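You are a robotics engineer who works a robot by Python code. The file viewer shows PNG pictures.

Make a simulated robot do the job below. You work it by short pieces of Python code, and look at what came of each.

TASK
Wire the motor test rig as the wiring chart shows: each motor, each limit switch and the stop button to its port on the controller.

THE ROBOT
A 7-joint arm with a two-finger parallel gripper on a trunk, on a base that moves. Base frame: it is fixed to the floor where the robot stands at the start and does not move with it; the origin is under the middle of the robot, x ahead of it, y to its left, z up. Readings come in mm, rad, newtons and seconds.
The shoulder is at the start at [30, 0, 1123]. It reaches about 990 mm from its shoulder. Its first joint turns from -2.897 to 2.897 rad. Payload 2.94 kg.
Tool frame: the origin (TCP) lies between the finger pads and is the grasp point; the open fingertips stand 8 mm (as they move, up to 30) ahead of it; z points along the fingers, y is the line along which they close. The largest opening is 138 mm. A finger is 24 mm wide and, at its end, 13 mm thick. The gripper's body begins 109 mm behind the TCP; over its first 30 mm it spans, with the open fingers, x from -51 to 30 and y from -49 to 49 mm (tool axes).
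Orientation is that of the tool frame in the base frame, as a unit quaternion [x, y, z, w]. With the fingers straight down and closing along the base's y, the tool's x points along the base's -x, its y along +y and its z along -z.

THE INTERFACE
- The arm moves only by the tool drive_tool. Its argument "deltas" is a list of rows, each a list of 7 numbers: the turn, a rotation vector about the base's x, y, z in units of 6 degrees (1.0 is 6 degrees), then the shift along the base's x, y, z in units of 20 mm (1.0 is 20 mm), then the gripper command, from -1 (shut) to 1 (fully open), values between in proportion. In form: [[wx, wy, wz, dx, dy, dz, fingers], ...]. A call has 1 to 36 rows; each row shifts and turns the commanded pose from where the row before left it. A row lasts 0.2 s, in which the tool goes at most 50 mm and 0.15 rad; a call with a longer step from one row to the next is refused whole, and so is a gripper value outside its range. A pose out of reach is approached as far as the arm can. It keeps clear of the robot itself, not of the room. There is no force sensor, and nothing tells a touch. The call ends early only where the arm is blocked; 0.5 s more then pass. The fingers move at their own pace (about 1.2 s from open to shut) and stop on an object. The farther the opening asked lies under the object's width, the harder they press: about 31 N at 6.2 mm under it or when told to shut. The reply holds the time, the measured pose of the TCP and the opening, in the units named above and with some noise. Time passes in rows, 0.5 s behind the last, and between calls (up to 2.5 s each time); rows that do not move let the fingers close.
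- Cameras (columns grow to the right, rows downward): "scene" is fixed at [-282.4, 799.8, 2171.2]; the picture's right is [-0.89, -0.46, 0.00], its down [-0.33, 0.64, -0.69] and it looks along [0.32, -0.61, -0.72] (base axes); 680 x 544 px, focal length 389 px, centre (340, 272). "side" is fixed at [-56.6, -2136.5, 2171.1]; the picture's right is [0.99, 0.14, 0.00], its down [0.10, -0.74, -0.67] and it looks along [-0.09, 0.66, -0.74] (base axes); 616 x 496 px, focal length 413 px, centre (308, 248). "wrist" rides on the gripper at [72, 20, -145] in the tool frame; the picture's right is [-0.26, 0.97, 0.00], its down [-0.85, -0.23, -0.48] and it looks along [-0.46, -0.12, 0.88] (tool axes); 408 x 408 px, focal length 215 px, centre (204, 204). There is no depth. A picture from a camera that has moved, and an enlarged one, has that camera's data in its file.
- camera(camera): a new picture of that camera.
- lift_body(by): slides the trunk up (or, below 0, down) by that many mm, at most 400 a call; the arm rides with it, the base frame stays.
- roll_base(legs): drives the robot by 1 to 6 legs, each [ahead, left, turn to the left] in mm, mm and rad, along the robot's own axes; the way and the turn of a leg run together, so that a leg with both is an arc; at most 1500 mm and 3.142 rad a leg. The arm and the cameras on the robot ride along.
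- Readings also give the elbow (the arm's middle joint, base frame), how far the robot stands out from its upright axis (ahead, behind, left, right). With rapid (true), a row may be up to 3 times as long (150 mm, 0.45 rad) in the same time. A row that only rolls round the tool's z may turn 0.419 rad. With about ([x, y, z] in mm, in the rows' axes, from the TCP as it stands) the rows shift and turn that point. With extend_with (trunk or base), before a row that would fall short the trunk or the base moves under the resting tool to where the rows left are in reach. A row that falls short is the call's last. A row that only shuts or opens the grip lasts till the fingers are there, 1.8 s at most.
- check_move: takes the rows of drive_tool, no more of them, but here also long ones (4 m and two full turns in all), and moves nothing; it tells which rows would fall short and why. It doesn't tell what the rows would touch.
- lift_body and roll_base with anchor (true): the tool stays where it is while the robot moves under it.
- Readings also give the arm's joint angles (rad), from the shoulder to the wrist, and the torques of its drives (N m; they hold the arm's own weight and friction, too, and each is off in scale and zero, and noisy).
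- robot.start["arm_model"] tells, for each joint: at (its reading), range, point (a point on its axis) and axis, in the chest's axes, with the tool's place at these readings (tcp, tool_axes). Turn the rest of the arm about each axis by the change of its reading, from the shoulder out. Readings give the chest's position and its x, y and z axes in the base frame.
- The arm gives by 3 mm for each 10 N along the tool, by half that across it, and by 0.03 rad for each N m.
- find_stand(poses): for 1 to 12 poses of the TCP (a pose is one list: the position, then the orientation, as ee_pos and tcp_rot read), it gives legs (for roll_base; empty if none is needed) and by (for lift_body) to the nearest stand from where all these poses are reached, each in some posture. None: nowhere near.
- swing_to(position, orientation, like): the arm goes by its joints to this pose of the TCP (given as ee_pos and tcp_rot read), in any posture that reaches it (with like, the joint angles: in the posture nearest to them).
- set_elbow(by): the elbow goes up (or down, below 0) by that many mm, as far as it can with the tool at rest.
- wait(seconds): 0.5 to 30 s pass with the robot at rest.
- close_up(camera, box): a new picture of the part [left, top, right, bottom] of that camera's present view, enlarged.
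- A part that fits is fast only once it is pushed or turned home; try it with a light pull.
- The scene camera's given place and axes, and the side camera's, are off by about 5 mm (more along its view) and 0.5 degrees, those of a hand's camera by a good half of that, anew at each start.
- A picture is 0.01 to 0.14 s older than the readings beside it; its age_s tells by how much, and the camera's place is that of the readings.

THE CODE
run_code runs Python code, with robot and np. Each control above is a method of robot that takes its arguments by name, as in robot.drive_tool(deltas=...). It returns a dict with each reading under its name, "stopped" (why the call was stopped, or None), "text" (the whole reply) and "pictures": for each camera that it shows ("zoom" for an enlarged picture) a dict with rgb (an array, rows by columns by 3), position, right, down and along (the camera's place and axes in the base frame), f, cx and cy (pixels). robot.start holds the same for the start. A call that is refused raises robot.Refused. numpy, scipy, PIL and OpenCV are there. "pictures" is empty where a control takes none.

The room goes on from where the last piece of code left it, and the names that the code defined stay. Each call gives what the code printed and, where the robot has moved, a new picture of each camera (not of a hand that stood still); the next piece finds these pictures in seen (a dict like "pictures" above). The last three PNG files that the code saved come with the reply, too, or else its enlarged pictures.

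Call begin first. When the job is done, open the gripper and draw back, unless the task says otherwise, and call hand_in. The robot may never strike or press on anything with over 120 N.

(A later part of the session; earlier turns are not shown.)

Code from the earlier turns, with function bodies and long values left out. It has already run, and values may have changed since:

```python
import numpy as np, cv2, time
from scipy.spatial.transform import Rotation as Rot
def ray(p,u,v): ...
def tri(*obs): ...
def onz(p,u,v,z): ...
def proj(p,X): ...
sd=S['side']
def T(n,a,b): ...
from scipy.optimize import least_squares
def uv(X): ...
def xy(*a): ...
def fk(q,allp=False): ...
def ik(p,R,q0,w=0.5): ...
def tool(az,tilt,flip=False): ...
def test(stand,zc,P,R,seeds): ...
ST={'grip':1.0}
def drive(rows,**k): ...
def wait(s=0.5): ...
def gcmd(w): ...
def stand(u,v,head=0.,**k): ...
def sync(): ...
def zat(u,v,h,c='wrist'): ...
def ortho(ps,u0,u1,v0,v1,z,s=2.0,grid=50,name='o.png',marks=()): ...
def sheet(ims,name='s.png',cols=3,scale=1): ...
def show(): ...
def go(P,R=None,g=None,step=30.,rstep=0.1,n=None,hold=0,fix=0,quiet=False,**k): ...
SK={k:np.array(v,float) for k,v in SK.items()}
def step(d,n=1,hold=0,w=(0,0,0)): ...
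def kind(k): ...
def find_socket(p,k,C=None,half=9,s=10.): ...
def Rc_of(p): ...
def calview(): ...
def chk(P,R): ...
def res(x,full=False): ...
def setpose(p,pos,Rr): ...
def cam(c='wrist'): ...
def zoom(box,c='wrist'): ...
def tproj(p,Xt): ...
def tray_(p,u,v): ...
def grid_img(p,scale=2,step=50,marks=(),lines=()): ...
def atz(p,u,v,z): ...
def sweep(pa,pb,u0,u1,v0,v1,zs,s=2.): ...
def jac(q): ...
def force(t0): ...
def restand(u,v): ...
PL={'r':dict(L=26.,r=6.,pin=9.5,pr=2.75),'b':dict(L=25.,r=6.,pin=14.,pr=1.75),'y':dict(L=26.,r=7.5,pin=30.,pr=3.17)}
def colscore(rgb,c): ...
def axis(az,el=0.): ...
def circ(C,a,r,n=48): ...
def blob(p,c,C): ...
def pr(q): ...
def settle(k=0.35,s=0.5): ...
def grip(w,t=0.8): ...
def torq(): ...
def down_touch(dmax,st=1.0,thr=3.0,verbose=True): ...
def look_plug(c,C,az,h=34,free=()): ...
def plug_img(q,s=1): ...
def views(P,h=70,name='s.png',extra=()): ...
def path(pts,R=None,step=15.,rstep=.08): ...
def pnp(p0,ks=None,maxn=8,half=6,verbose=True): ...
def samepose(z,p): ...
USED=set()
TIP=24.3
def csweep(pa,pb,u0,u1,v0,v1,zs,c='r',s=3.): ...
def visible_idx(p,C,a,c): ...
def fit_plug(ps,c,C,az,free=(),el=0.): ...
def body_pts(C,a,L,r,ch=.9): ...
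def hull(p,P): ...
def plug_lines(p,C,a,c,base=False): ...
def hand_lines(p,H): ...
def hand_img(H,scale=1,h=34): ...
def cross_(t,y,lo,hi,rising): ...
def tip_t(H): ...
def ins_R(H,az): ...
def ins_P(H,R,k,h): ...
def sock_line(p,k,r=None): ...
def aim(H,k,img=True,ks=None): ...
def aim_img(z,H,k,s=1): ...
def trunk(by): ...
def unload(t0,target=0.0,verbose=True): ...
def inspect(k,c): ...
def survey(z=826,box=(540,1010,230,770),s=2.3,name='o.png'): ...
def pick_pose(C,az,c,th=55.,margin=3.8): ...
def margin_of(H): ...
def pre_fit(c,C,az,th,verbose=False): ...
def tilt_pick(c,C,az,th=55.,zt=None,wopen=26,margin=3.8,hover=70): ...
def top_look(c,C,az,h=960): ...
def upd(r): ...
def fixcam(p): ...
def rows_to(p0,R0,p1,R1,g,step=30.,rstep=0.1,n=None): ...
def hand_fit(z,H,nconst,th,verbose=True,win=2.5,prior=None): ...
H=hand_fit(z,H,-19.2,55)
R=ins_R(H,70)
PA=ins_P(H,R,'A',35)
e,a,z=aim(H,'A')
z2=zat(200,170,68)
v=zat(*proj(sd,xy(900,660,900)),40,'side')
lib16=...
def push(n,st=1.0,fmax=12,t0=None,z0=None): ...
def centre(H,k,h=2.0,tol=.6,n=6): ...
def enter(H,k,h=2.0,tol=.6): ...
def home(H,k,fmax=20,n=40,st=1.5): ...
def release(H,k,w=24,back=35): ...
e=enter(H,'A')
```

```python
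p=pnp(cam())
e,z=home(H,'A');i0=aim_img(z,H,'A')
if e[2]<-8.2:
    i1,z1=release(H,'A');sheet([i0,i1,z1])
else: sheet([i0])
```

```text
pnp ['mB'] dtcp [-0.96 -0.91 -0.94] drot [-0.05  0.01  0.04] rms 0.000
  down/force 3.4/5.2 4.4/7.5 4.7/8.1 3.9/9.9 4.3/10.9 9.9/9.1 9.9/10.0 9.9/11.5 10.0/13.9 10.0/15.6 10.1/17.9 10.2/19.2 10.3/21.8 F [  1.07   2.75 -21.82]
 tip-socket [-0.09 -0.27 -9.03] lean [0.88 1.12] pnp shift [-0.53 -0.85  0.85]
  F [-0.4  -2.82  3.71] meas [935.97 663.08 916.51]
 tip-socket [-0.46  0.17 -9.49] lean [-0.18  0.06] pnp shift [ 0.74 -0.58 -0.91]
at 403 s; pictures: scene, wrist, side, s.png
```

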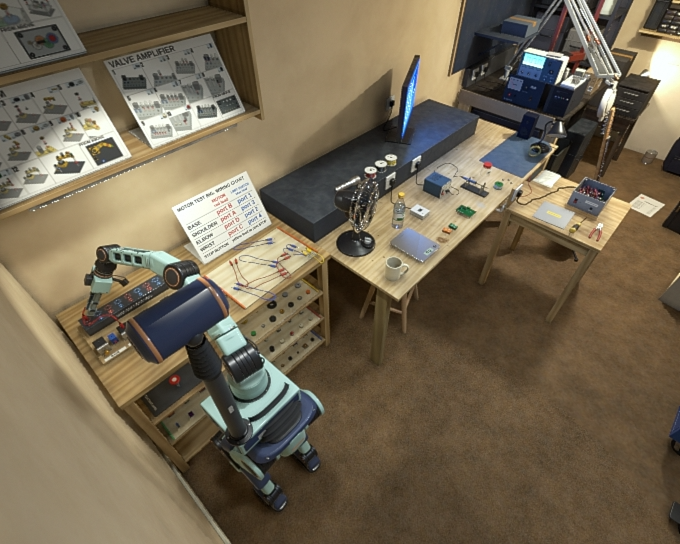

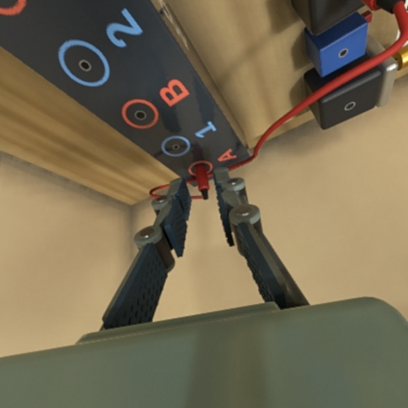

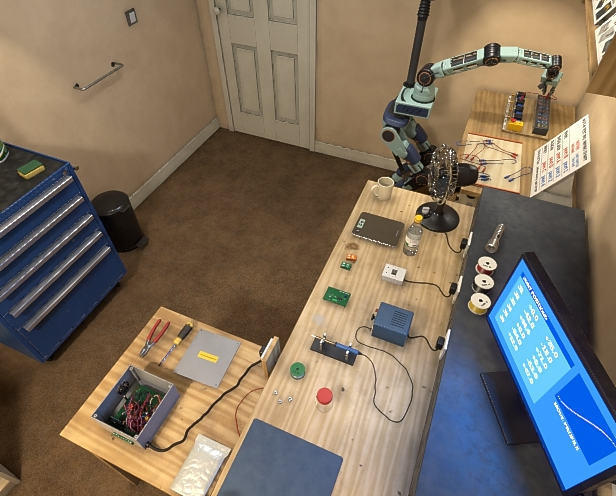

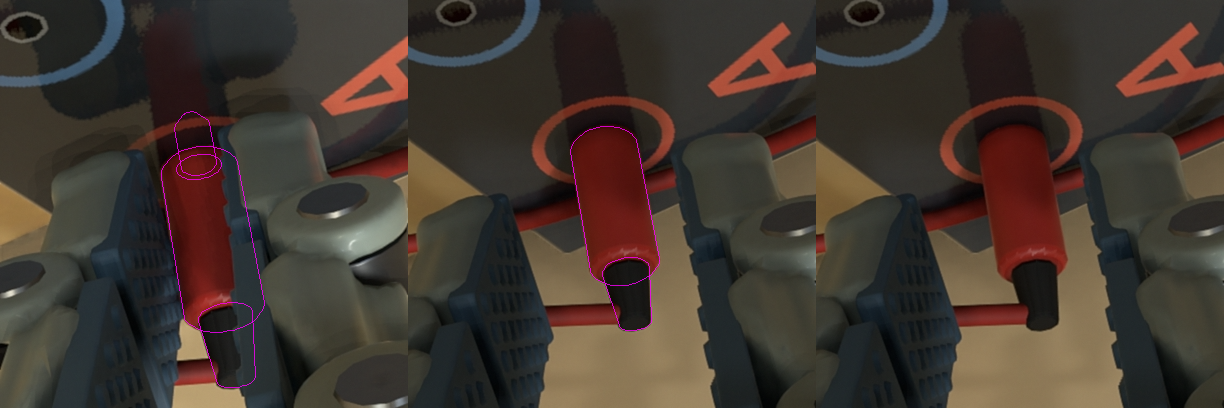

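```python
lib17 = r'''
PORTS=['A','1','B','2','C','3','D','4','STOP']
_fs=find_socket if 'find_rim' not in globals() else find_rim
find_rim=_fs
def find_socket(p,k,C=None,half=9,s=10.):
    if k not in PORTS: return find_rim(p,k,C,half,s)
    s=6.;C=SK[k];r=11.45;h=half+r+3
    im=ortho(p,C[0]-h,C[0]+h,C[1]-h,C[1]+h,C[2],s,grid=0,name=None).astype(np.float32)
    g={'r':im[...,0]-im[...,2]+.5*im[...,1],'b':im[...,2]*1.3-im[...,0],'y':im[...,1]*1.3-im[...,2]}[kind(k)];n=int((r+2.6)*s)
    yy,xx=np.mgrid[-n:n+1,-n:n+1]/s;d=np.hypot(xx,yy)
    t=np.exp(-.5*((d-r)/.8)**4).astype(np.float32);mask=(np.abs(d-r)<2.6).astype(np.float32)
    m=np.nan_to_num(cv2.matchTemplate(g.astype(np.float32),t,cv2.TM_CCOEFF_NORMED,mask=mask),posinf=0,neginf=0);j,i=np.unravel_index(np.argmax(m),m.shape);sc_=float(m[j,i])
    if 0<j<m.shape[0]-1 and 0<i<m.shape[1]-1:
        dj=.5*(m[j-1,i]-m[j+1,i])/(m[j-1,i]-2*m[j,i]+m[j+1,i]);di=.5*(m[j,i-1]-m[j,i+1])/(m[j,i-1]-2*m[j,i]+m[j,i+1])
    else: dj=di=0;sc_=0
    P=np.array([C[0]+h-(j+dj+n+.5)/s,C[1]+h-(i+di+n+.5)/s,C[2]])
    px=proj(p,xy(P));return P,(px-[p['cx'],p['cy']])/p['f'],sc_,im.astype(np.uint8)
def pnp(p0,ks=None,half=6,verbose=True,skip=()):
    obs=[];cand=[]
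    for k in (ks or SK):
        if k in USED or k in skip: continue
        if (xy(SK[k])-p0['position'])@p0['along']<30: continue
        a=proj(p0,xy(SK[k]))
        if 10<a[0]<398 and 10<a[1]<295: cand.append((k,a))
    for k,a in cand:
        z=zat(*a,34);P,nrm,s_,im=find_socket(z,k,half=half)
        if s_>0.72: obs.append((k,nrm,s_))
    R0=Rc_of(p0);pos0=p0['position']
    def f(x):
        Rr=Rot.from_rotvec(x[3:]).as_matrix()@R0;o=[]
        for k,nrm,_ in obs:
            q=(xy(SK[k])-pos0-x[:3])@Rr;o+=list((q[:2]/q[2]-nrm)*215.4/0.05)
        return np.r_[o,x[:3]/1.5,x[3:]/0.003]
    for it in range(3):
        s=least_squares(f,np.zeros(6),loss='soft_l1',x_scale=[1,1,1,.003,.003,.003])
        rr=np.hypot(*s.fun[:-6].reshape(-1,2).T)*.05 if obs else np.zeros(0)
        if len(obs)>3 and rr.max()>.2: obs.pop(int(np.argmax(rr)))
        else: break
    p=setpose(dict(p0),pos0+s.x[:3],Rot.from_rotvec(s.x[3:]).as_matrix()@R0);p['n']=len(obs);p['rms']=float(np.sqrt(np.mean(rr**2))) if len(rr) else 0
    if verbose: print(' pnp',[(k,round(s_,2)) for k,_,s_ in obs],'dtcp',uv(p['tcp']-p0['tcp']),'rms %.3f'%p['rms'])
    return p
def aim(H,k,img=True,ks=None):
    p=pnp(cam(),ks,verbose=False);tip=uv(p['tcp']+p['Rt']@tip_t(H));a=uv(p['Rt']@H['a'])
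    z=samepose(zat(*tproj(p,H['C']+H['a']*PL[H['c']]['pin']*.7),34),p)
    e=tip-SK[k];print(' tip-socket',e,'lean',np.degrees(a[:2]).round(1),'n',p['n'],'rms %.2f'%p['rms'])
    return e,a,z
'''
open('lib17.py','w').write(lib17); exec(lib17)
p=pnp(cam())
step((0,-20,70),n=5);wait(.5);go((790,560,1100),tool(0,0),g=1.0,quiet=True);settle()
def rigview(name='o.png'):
    return survey(885,(700,1030,260,780),2.4,name)
p=rigview();p=pnp(p)
```

```text
pnp [('1', 0.9), ('B', 0.93), ('2', 0.94), ('mB', 0.87), ('lB', 0.79)] dtcp [-0.59 -1.02 -0.36] rms 0.026
 pnp [('1', 0.93), ('B', 0.93), ('2', 0.92), ('C', 0.93), ('3', 0.93), ('D', 0.93), ('4', 0.92), ('mB', 0.92), ('lB', 0.84), ('lS', 0.72), ('lE', 0.74), ('lW', 0.72)] dtcp [-1.02  0.61  0.45] rms 0.010
at 409 s; pictures: scene, wrist, side, o.png
```

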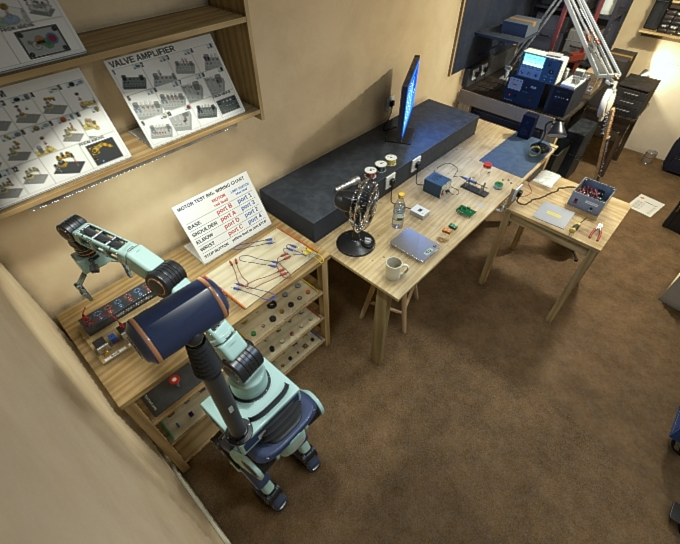

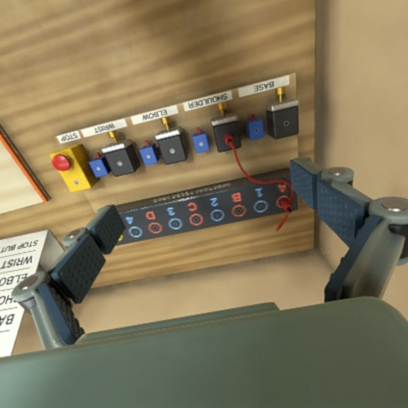

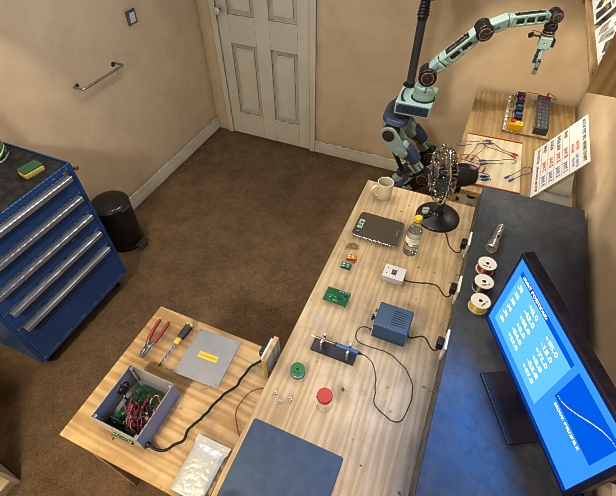

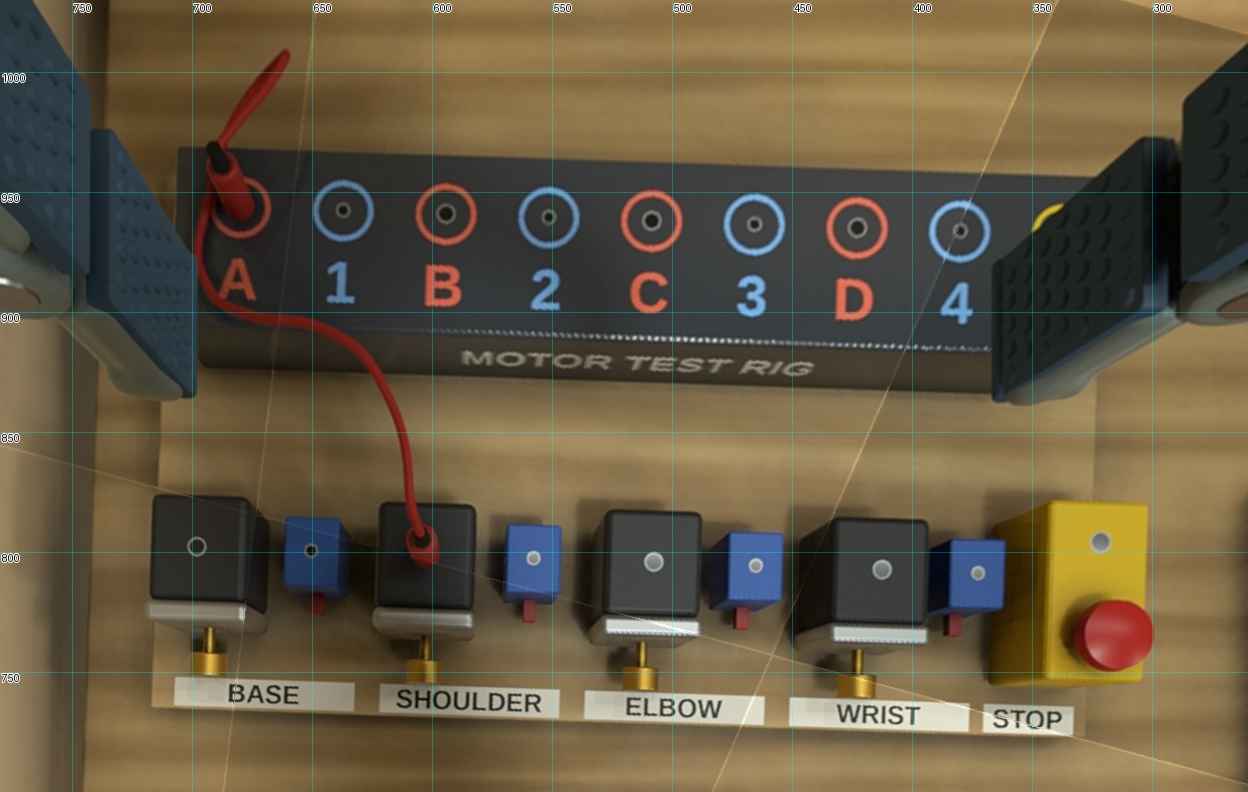

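```python
lib18 = r'''
ZTR=833.3
def to_tray(v=20):
    go((640,uv(ST['r']['chest position'])[1],1060),tool(0,0),g=1.0,quiet=True);restand(200,v);settle(.7)
def trayview(name='o.png',P=(650,0,990)):
    go(P,tool(0,0),g=1.0,quiet=True);settle(.6,.8);return survey(838,(470,900,-280,230),2.4,name)
def flat_pick(c,C,az,zt,wopen=18,side=0.,along=0.,flip=True,lift=40):
    """upright hand, fingers across the plug; side: offset to the plug's left (looking along the pin)"""
    d=PL[c];C=np.array([C[0],C[1],zt+d['r']+.2]);zc=zt+TIP
    R=tool(az,0,flip)
    r=go((C[0],C[1],zc+70),R,g=gcmd(wopen+10),quiet=True)
    if r['stopped']: return False
    settle(.6,1.);q=look_plug(c,C,az);pr(q);ims=[plug_img(q)]
    if q['rms']>.8 or np.linalg.norm(q['C']-C)>12: sheet(ims);print(' poor fit');return False
    C=q['C'];az=q['az'];R=tool(az,0,flip)
    T=C+axis(az+90)*side+axis(az)*along
    go((T[0],T[1],zc+24),R,step=12,quiet=True);settle()
    q=look_plug(c,C,az)
    if q['rms']<.8: T=q['C']+axis(az+90)*side+axis(az)*along
    tcp=uv(q['im']['tcp']);grip(wopen,.6)
    step([T[0]-tcp[0],T[1]-tcp[1],0]);t0=torq();step([0,0,zc+5-tcp[2]],n=4);wait(.5);f=force(t0)
    if f[2]>-3: hit,f=down_touch(10,1.25,verbose=False)
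    else: hit=True
    print(' touch',hit,'z %.1f (plan %.1f)'%(uv(ST['p'])[2],zc),f);step((0,0,2));wait(.5);ims.append(zat(200,190,51))
    if uv(ST['p'])[2]>zc+4.5: sheet(ims);print(' stopped high');return False
    w=grip(0,1.0);step((0,0,lift),n=4);wait(.5);ims.append(zat(200,190,51));print(' width',w,ST['r']['gripper_width']);sheet(ims)
    return abs(w-2*d['r'])<2
'''
open('lib18.py','w').write(lib18); exec(lib18)
to_tray()
p=trayview(P=(690,-60,990))
```

```text
stand drift [-0.55 -1.57  1.5 ]
t 417.4 uv [ 644.69   15.02 1062.5 ] tilt 0.4 az 168.3 w 137.5 q [ 0.16  0.09  0.17  1.71 -0.01  1.35  0.01] elb [ 297.3    11.21 1376.2 ] chest [ 200.98   16.16 1022.7 ]
at 420 s; pictures: scene, wrist, side, o.png
```

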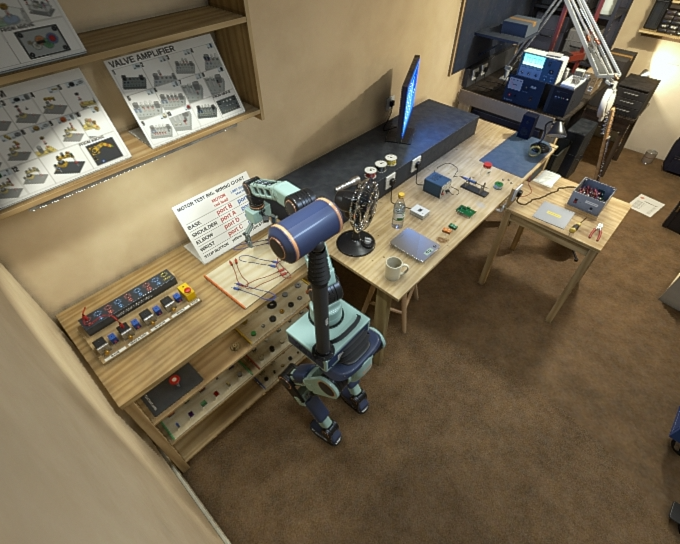

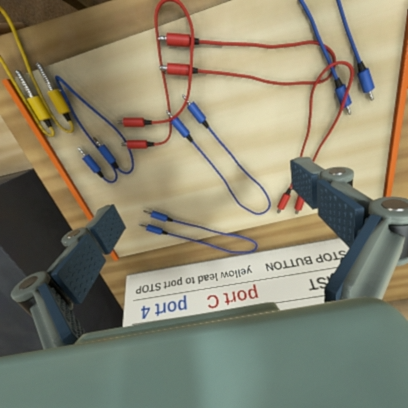

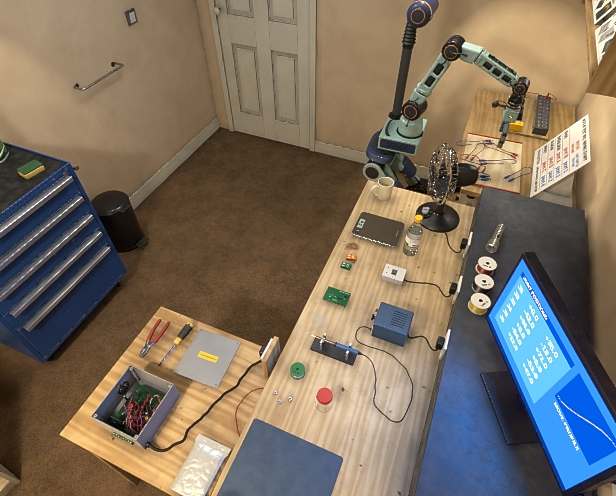

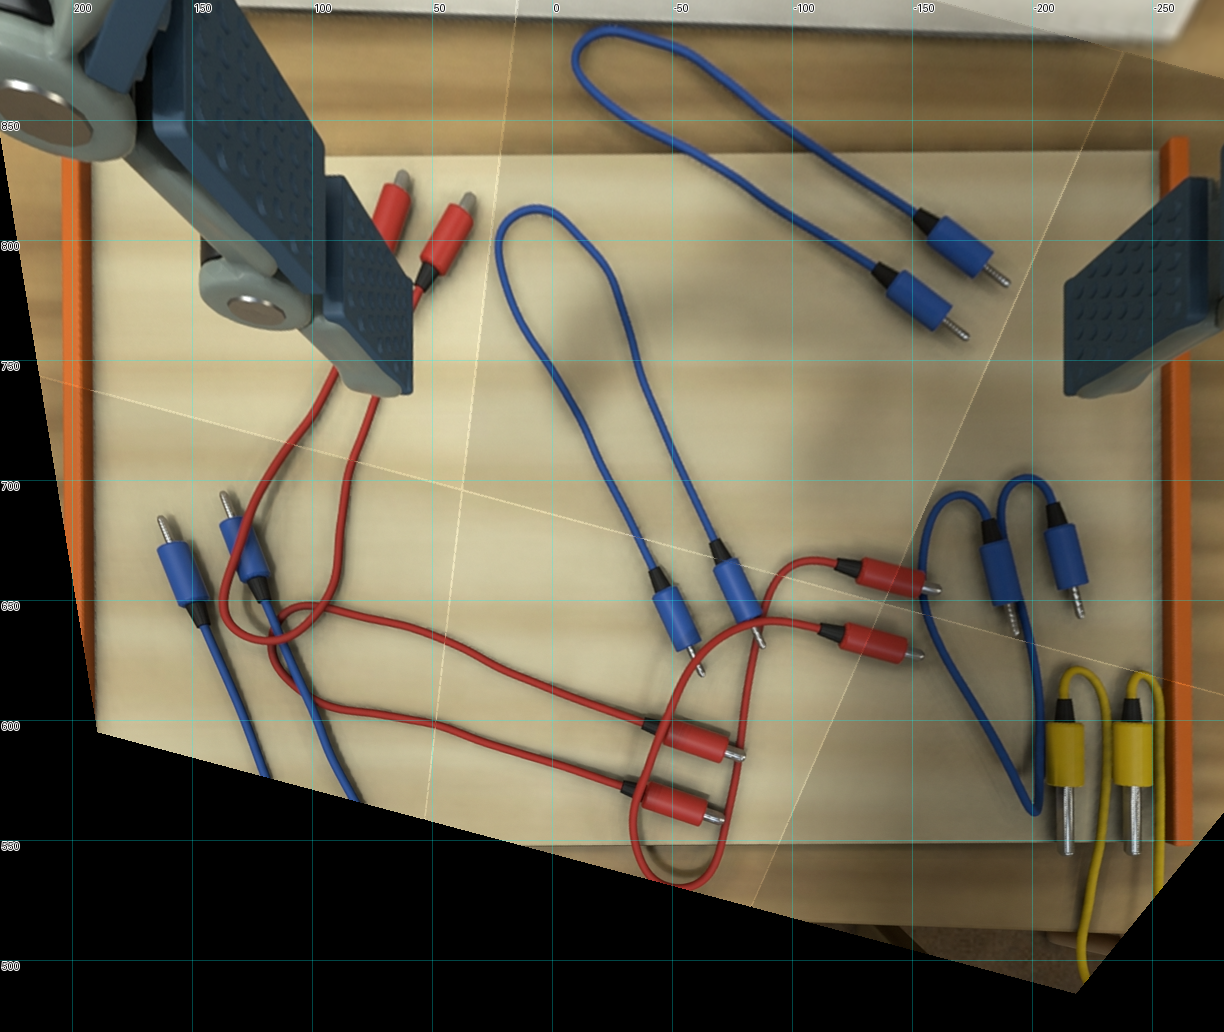

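```python
PL['b'].update(L=25.,r=5.6)
ok=flat_pick('b',(774.5,-152.5),-127,ZTR,side=-.6);print(ok);show()
```

```text
{'u': 775.73, 'v': -152.36, 'z': 839.1, 'az': -127.46, 'el': 0.0, 'L': 25.0, 'r': 5.6, 'rms': 0.19}
 touch True z 857.7 (plan 857.6) [-1.04 -0.46 -4.67]
 width 11.5 11.5
True
t 438.0 uv [ 777.45 -150.67  898.4 ] tilt 0.0 az 0.0 w 11.5 q [ 0.43  0.64  0.21  1.39 -0.14  1.13 -1.12] elb [ 457.51  -76.1  1295.3 ] chest [ 200.98   16.16 1022.7 ]
at 438 s; pictures: scene, wrist, side, s.png
```

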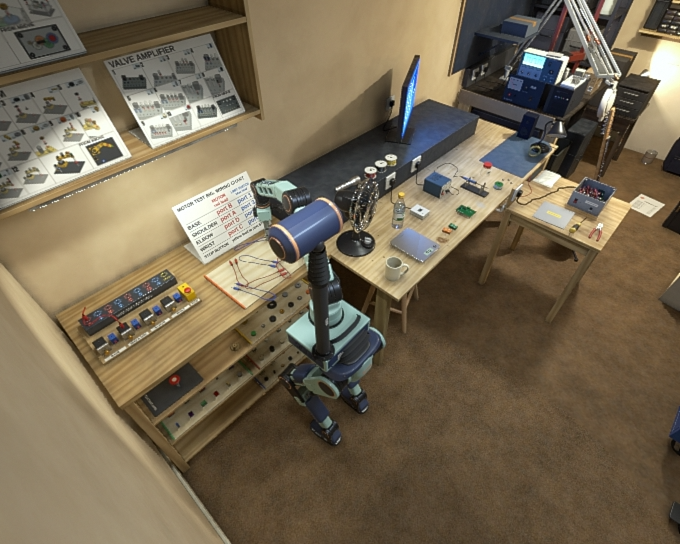

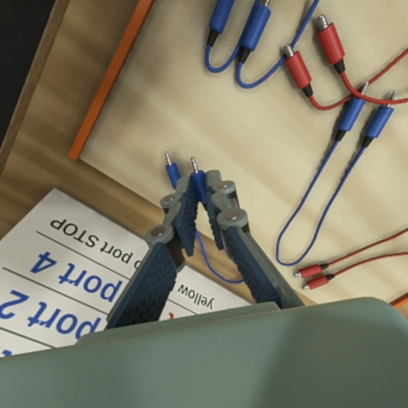

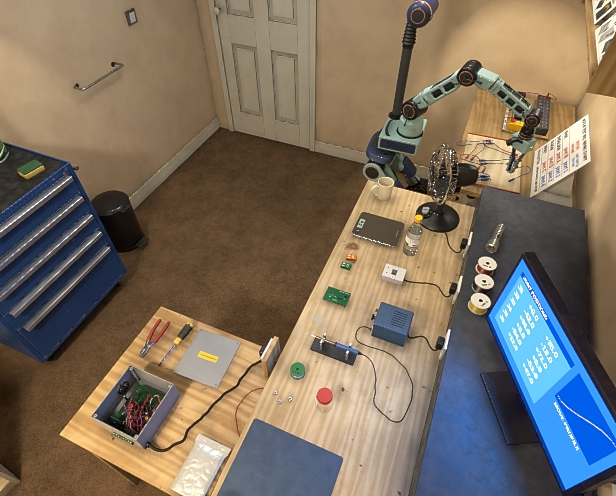

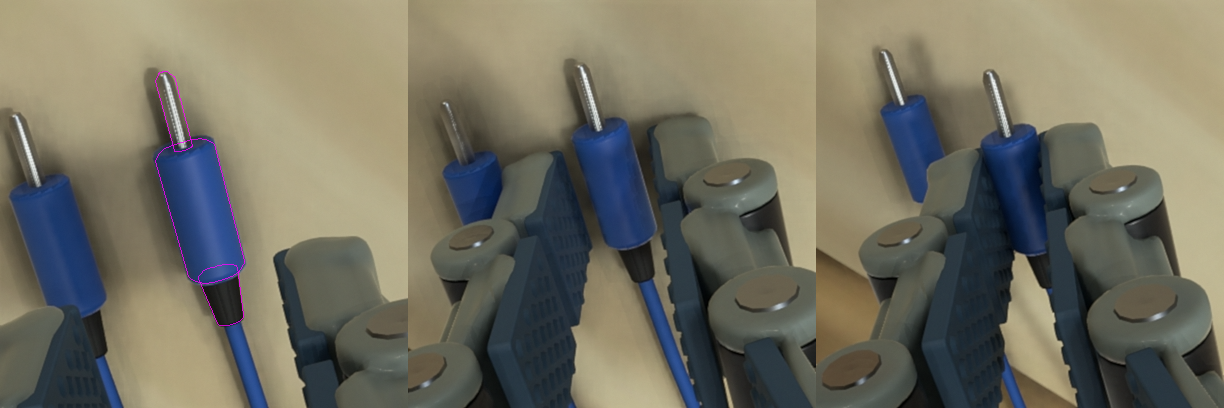

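```python
def body(by):
    b=ST['p'].copy();upd(robot.lift_body(by=by));wait(.6);ST['pc']=ST['pc']+np.array([0,0,by]);settle(.7)
def hoist(pts):
    path(pts,step=14);zc=ST['r']['chest position'][2]
    if zc<1100: body(1123-zc)
    P=uv(ST['pc']);go((P[0],P[1],1290),step=14,quiet=True);wait(1.2);show();views((P[0],P[1],1020),95)
hoist([(770,-150,1000),(715,-140,1170)])
```

```text
t 448.2 uv [ 715.66 -139.59 1290.3 ] tilt 0.0 az 0.0 w 11.5 q [ 0.44  0.43  0.23  0.88 -0.1   1.84 -1.17] elb [ 397.24  -54.68 1435.1 ] chest [ 201.47   16.69 1124.2 ]
at 449 s; pictures: scene, wrist, side, s.png
```

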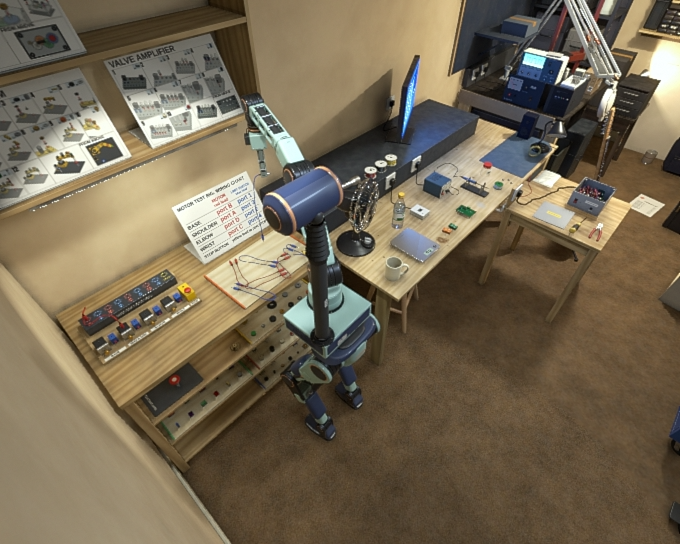

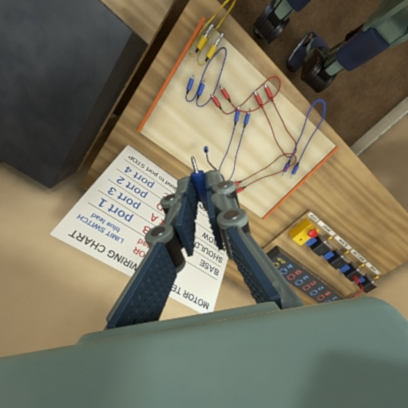

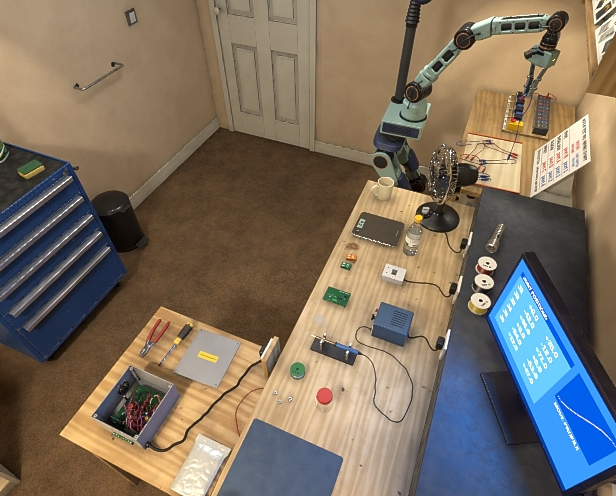

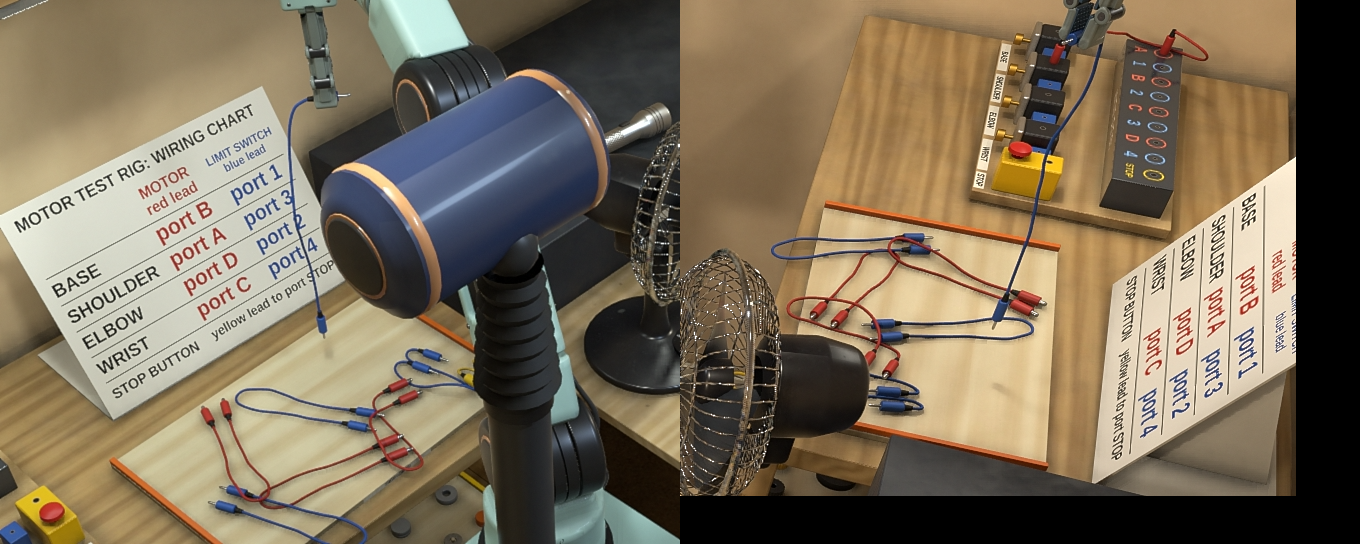

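```python
def put_down(wopen=26,dmax=20):
    hit,f=down_touch(dmax,1.5,verbose=False);print(' down',hit,uv(ST['p']));step((0,0,1.5));grip(wopen);step((0,0,30),n=3)
def to_rig(v=420):
    vc=uv(ST['r']['chest position'])[1]
    go((615,vc,1290),tool(-90,0),step=15,rstep=0.08,quiet=True);wait(.5);restand(200,v);settle(.7)
def lay(v2,P1,u2=605,zt=1218):
    go((u2,v2+10,zt+45),step=15,quiet=True);wait(2.)
    path([(u2,v2+20,zt+5),(u2,v2+60,zt-25),(u2,v2+130,zt-60),((u2+P1[0])/2,max(P1[1],v2+150),1020)],step=10)
    trunk(1023-ST['r']['chest position'][2])
    path([(P1[0],P1[1],900),(P1[0],P1[1],858)],step=12);settle();put_down()
to_rig();lay(460,(650,640))
grip(138,.3);go((650,540,1020),tool(0,0),quiet=True);settle();p=survey()
```

```text
stand drift [0. 0. 0.]
t 462.9 uv [ 610.21  437.55 1290.4 ] tilt 0.2 az 142.1 w 11.5 q [0.09 0.02 0.09 1.42 0.   1.71 1.57] elb [ 264.81  432.26 1482.7 ] chest [ 195.59  432.72 1122.3 ]
 down True [649.28 638.52 848.  ]
Traceback (most recent call last):
  File "code61", line 13, in <module>
    grip(138,.3);go((650,540,1020),tool(0,0),quiet=True);settle();p=survey()
    ~~~~^^^^^^^^
Refused: 0.3 is not a number from 0.5 to 30
at 495 s; pictures: scene, wrist, side
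```

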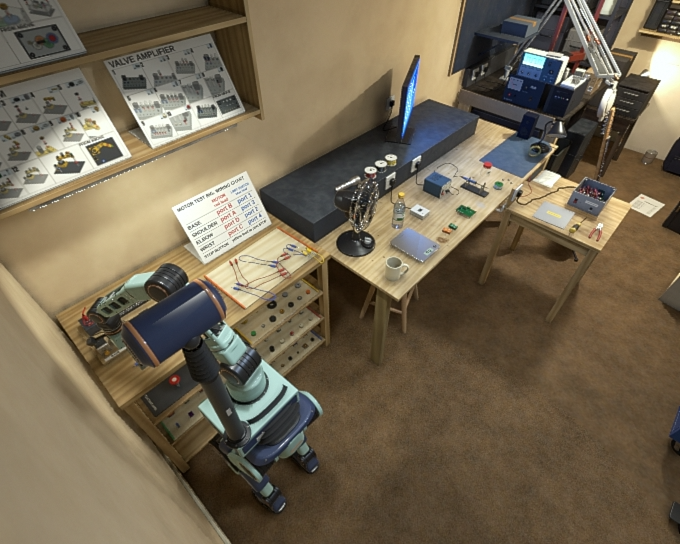

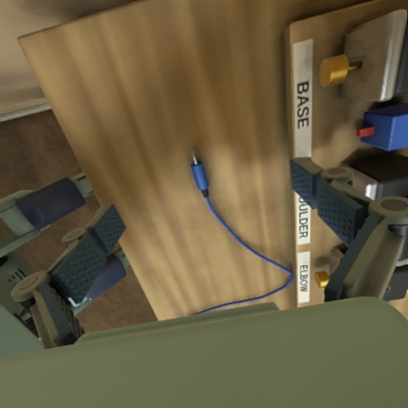

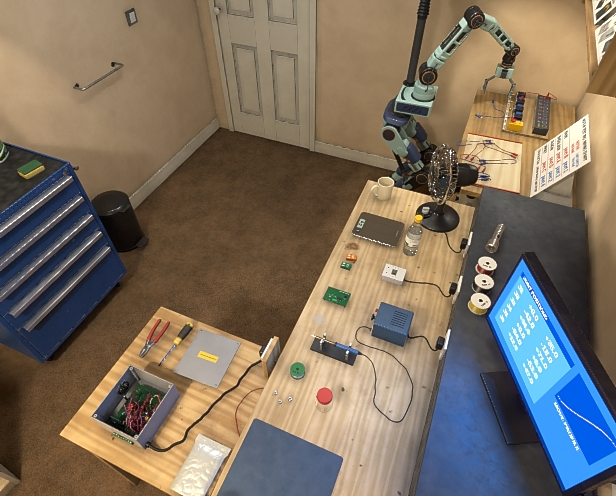

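```python
step((0,0,110),n=6);go((700,570,1020),tool(0,0),quiet=True);settle();p=survey();p=pnp(p)
za=samepose(zat(*proj(p,xy(650,642,829)),34),p)
go((600,630,960),tool(0,0),quiet=True);settle();p=pnp(cam());zb=samepose(zat(*proj(p,xy(650,642,829)),34),p)
go((720,640,980),tool(0,0),quiet=True);settle();p=pnp(cam());zc=samepose(zat(*proj(p,xy(650,642,829)),34),p)
q=fit_plug([za,zb,zc],'b',(650,640,829),90,('z','L','r'));pr(q)
C=q['C'];ortho(zc,C[0]-10,C[0]+10,C[1]-30,C[1]+32,C[2],20,grid=5,name='t.png');print(uv(zc['position']))
```

```text
pnp [('1', 0.93), ('B', 0.93), ('2', 0.93), ('C', 0.93), ('3', 0.92), ('D', 0.93), ('mE', 0.89), ('lB', 0.83), ('lS', 0.84), ('lE', 0.86)] dtcp [-0.87  0.01  0.1 ] rms 0.011
 pnp [('mB', 0.93), ('lB', 0.89), ('lS', 0.88)] dtcp [0.34 0.51 0.24] rms 0.007
 pnp [('1', 0.93), ('B', 0.94), ('mB', 0.91), ('mE', 0.9), ('mW', 0.81), ('lB', 0.84), ('lS', 0.85), ('lW', 0.86), ('stop', 0.92)] dtcp [-1.05 -0.28  0.61] rms 0.032
{'u': 648.49, 'v': 640.8, 'z': 828.71, 'az': 91.62, 'el': 0.0, 'L': 25.83, 'r': 5.55, 'rms': 0.13}
[ 645.94  662.2  1127.49]
at 505 s; pictures: scene, wrist, side, o.png, t.png
```

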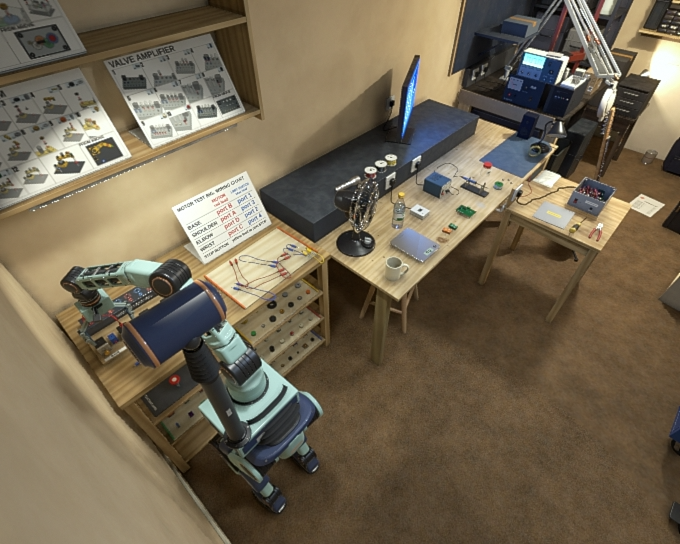

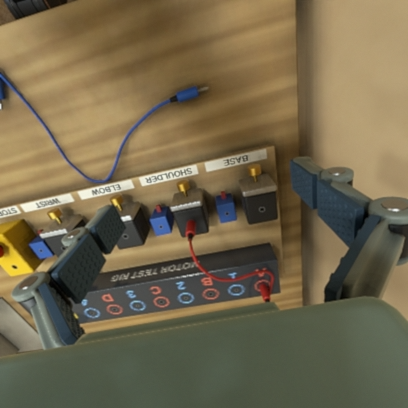

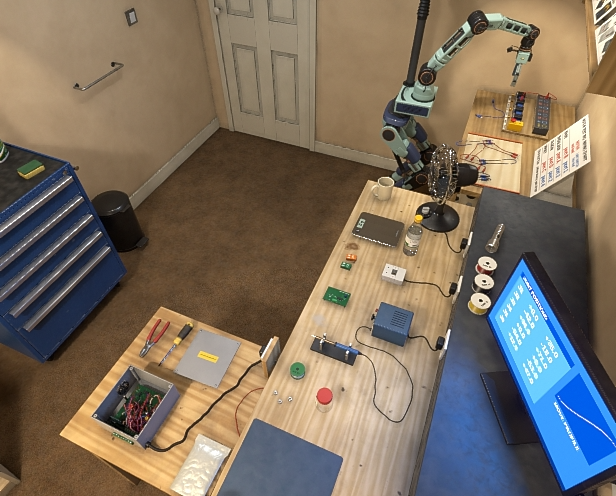

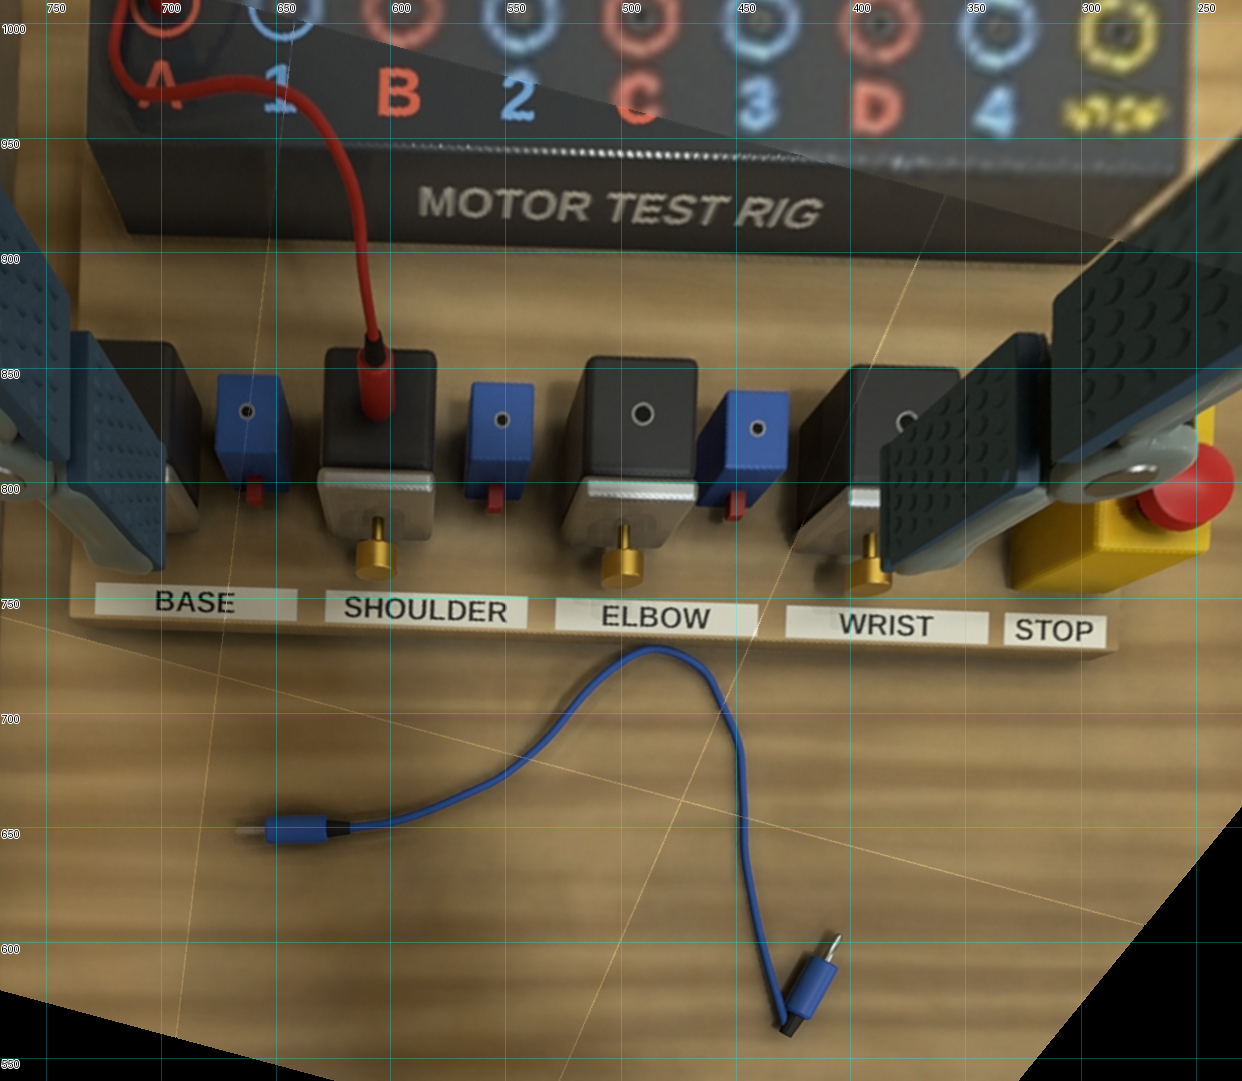

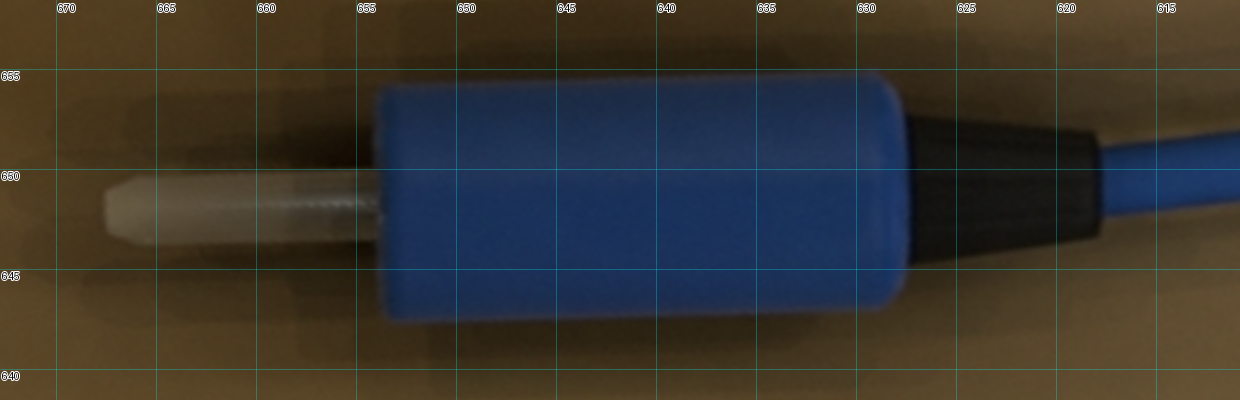

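```python
PL['b'].update(L=26.,r=5.8,pin=13.8,pr=1.72)
go((650,600,980),tool(q['az'],0,True),g=gcmd(26),quiet=True)
H=tilt_pick('b',q['C'],q['az']);show()
```

```text
hover: daz 3.1 shift [-0.83 -0.42  0.  ] rms 0.82
 down: hit True z 848.5 (plan 847.2) along -0.4 side 0.0 pitch 0.3
 width 12.0 n by touch -17.7 by pose -20.1
 hand C [-6.1   0.   24.25] pitch -0.7 res [ 0.    0.   -0.01] edge [11.2  5.7  1.9] wt [1.   1.   0.47]
 margin 2.7
t 521.8 uv [648.06 623.38 879.24] tilt 55.1 az 91.5 w 12.0 q [0.42 0.58 0.39 2.04 0.98 0.95 0.73] elb [ 435.11  353.44 1309.  ] chest [ 194.38  433.45 1024.1 ]
at 522 s; pictures: scene, wrist, side, s.png
```

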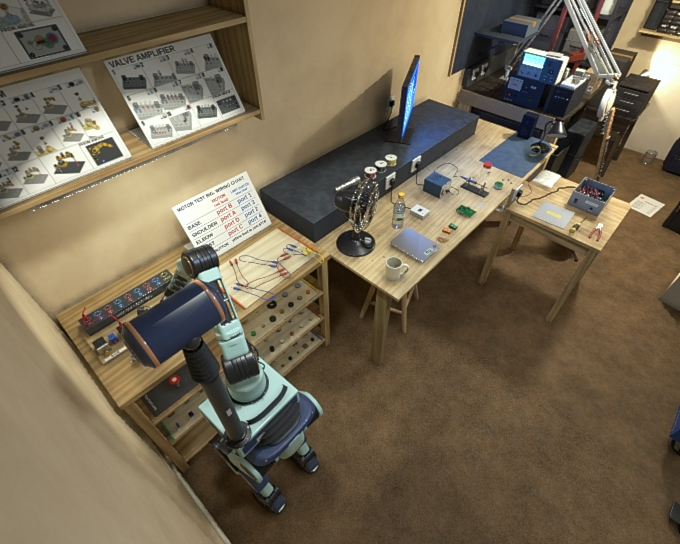

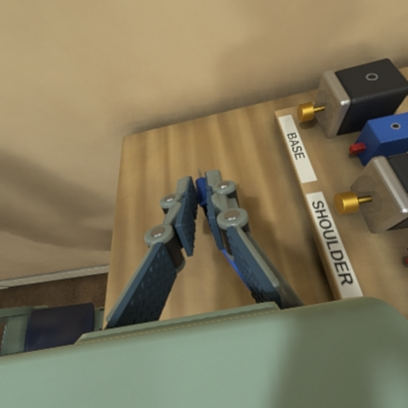

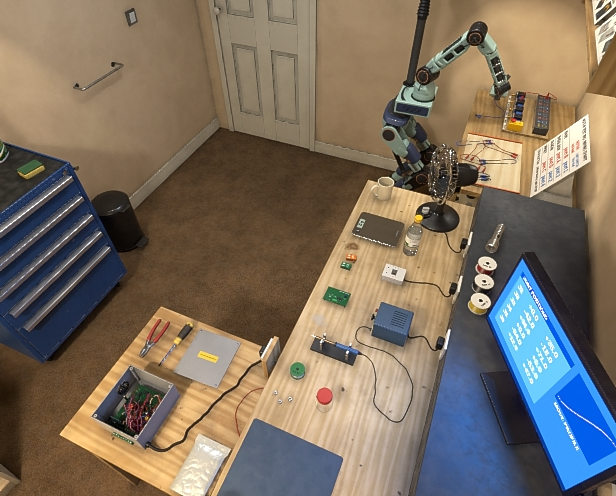

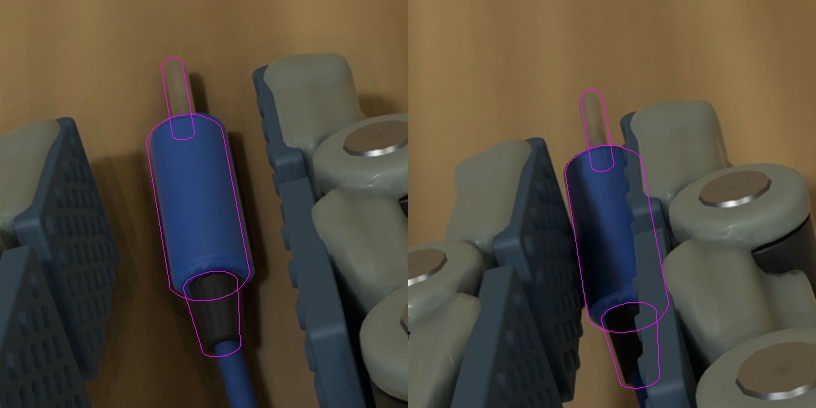

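```python
def carry_front(H,k,az=-1.9,h=32):
    R=ins_R(H,az);P=uv(ST['pc']);T=ins_P(H,R,k,h)
    go((P[0]+5,P[1],970),step=15,quiet=True)
    go((690,T[1],1000),R,step=15,rstep=.08,quiet=True)
    path([(T[0]-20,T[1],985),T],step=10);settle(s=.8);show()
    e,a,z=aim(H,k);H1=hand_fit(z,H,H['n'],H['th'])
    v=zat(*proj(sd,xy(720,T[1]-70,870)),45,'side');sheet([aim_img(z,H,k),v]);return e
e=carry_front(H,'lB')
```

```text
t 533.3 uv [782.74 652.83 948.39] tilt 34.8 az -2.0 w 12.0 q [-0.24  0.37  0.32  1.85 -0.86  0.56  1.2 ] elb [ 377.66  480.54 1346.2 ] chest [ 194.38  433.45 1024.1 ]
 tip-socket [-0.57 -0.74 32.41] lean [ 0.6 -0.1] n 10 rms 0.01
 hand C [-6.1   0.   24.26] pitch -0.0 res [-0.01  0.07 -0.06] edge [5.1 9.4 5.1] wt [1 1 1]
at 533 s; pictures: scene, wrist, side, s.png
```

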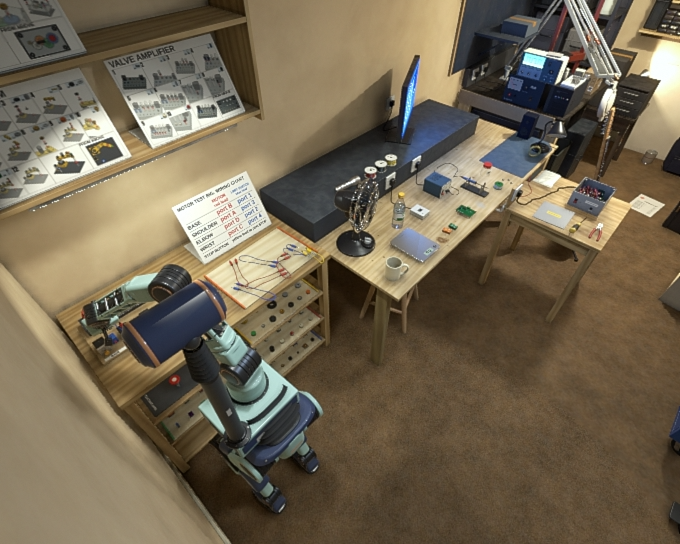

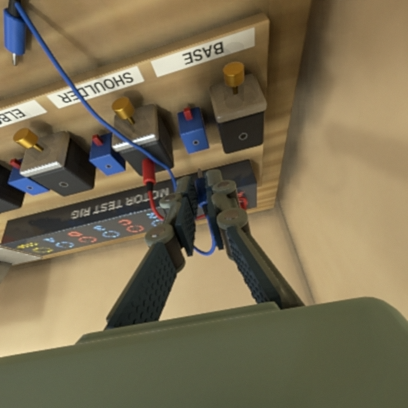

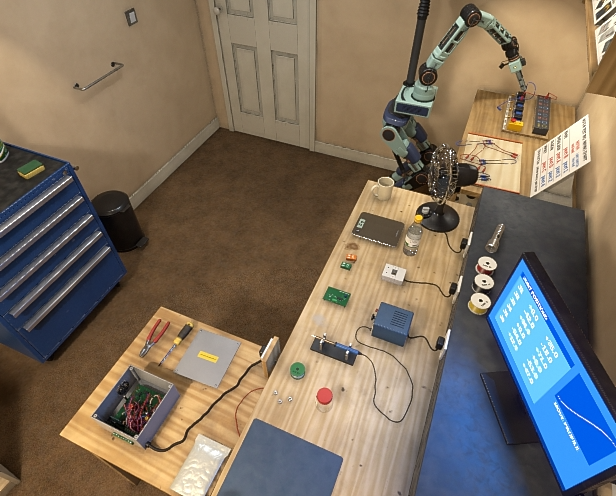

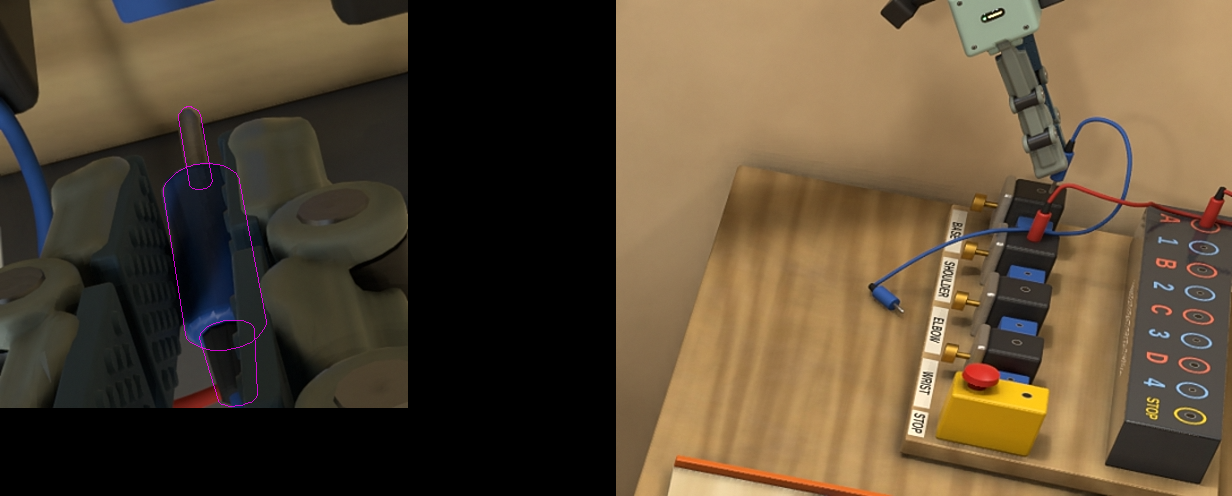

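```python
t0=torq();step(-e+[0,0,3.5],n=5);wait(.7);print(force(t0))
e=enter(H,'lB',tol=.5)
```

```text
[-1.49 -0.44  0.74]
 tip-socket [0.24 0.45 4.98] lean [ 0.6 -0.1] n 10 rms 0.02
 tip-socket [0.24 0.47 1.98] lean [ 0.6 -0.1] n 10 rms 0.02
 tip-socket [ 0.08 -0.99  1.2 ] lean [ 0.6 -0.1] n 10 rms 0.03
 tip-socket [ 0.79 -0.32  1.24] lean [ 0.6 -0.1] n 10 rms 0.02
 tip-socket [0.11 0.45 1.22] lean [ 0.6 -0.1] n 10 rms 0.02
  down/force 0.0/-0.1 -0.2/0.7 -0.1/1.8 0.8/3.7 0.9/5.1 0.9/5.1 3.4/3.3 3.5/3.6 F [ 0.72 -1.72 -3.57]
 tip-socket [-1.63  0.26 -3.1 ] lean [ 0.4 -0.2] n 9 rms 0.02
at 547 s; pictures: scene, wrist, side, s.png
```

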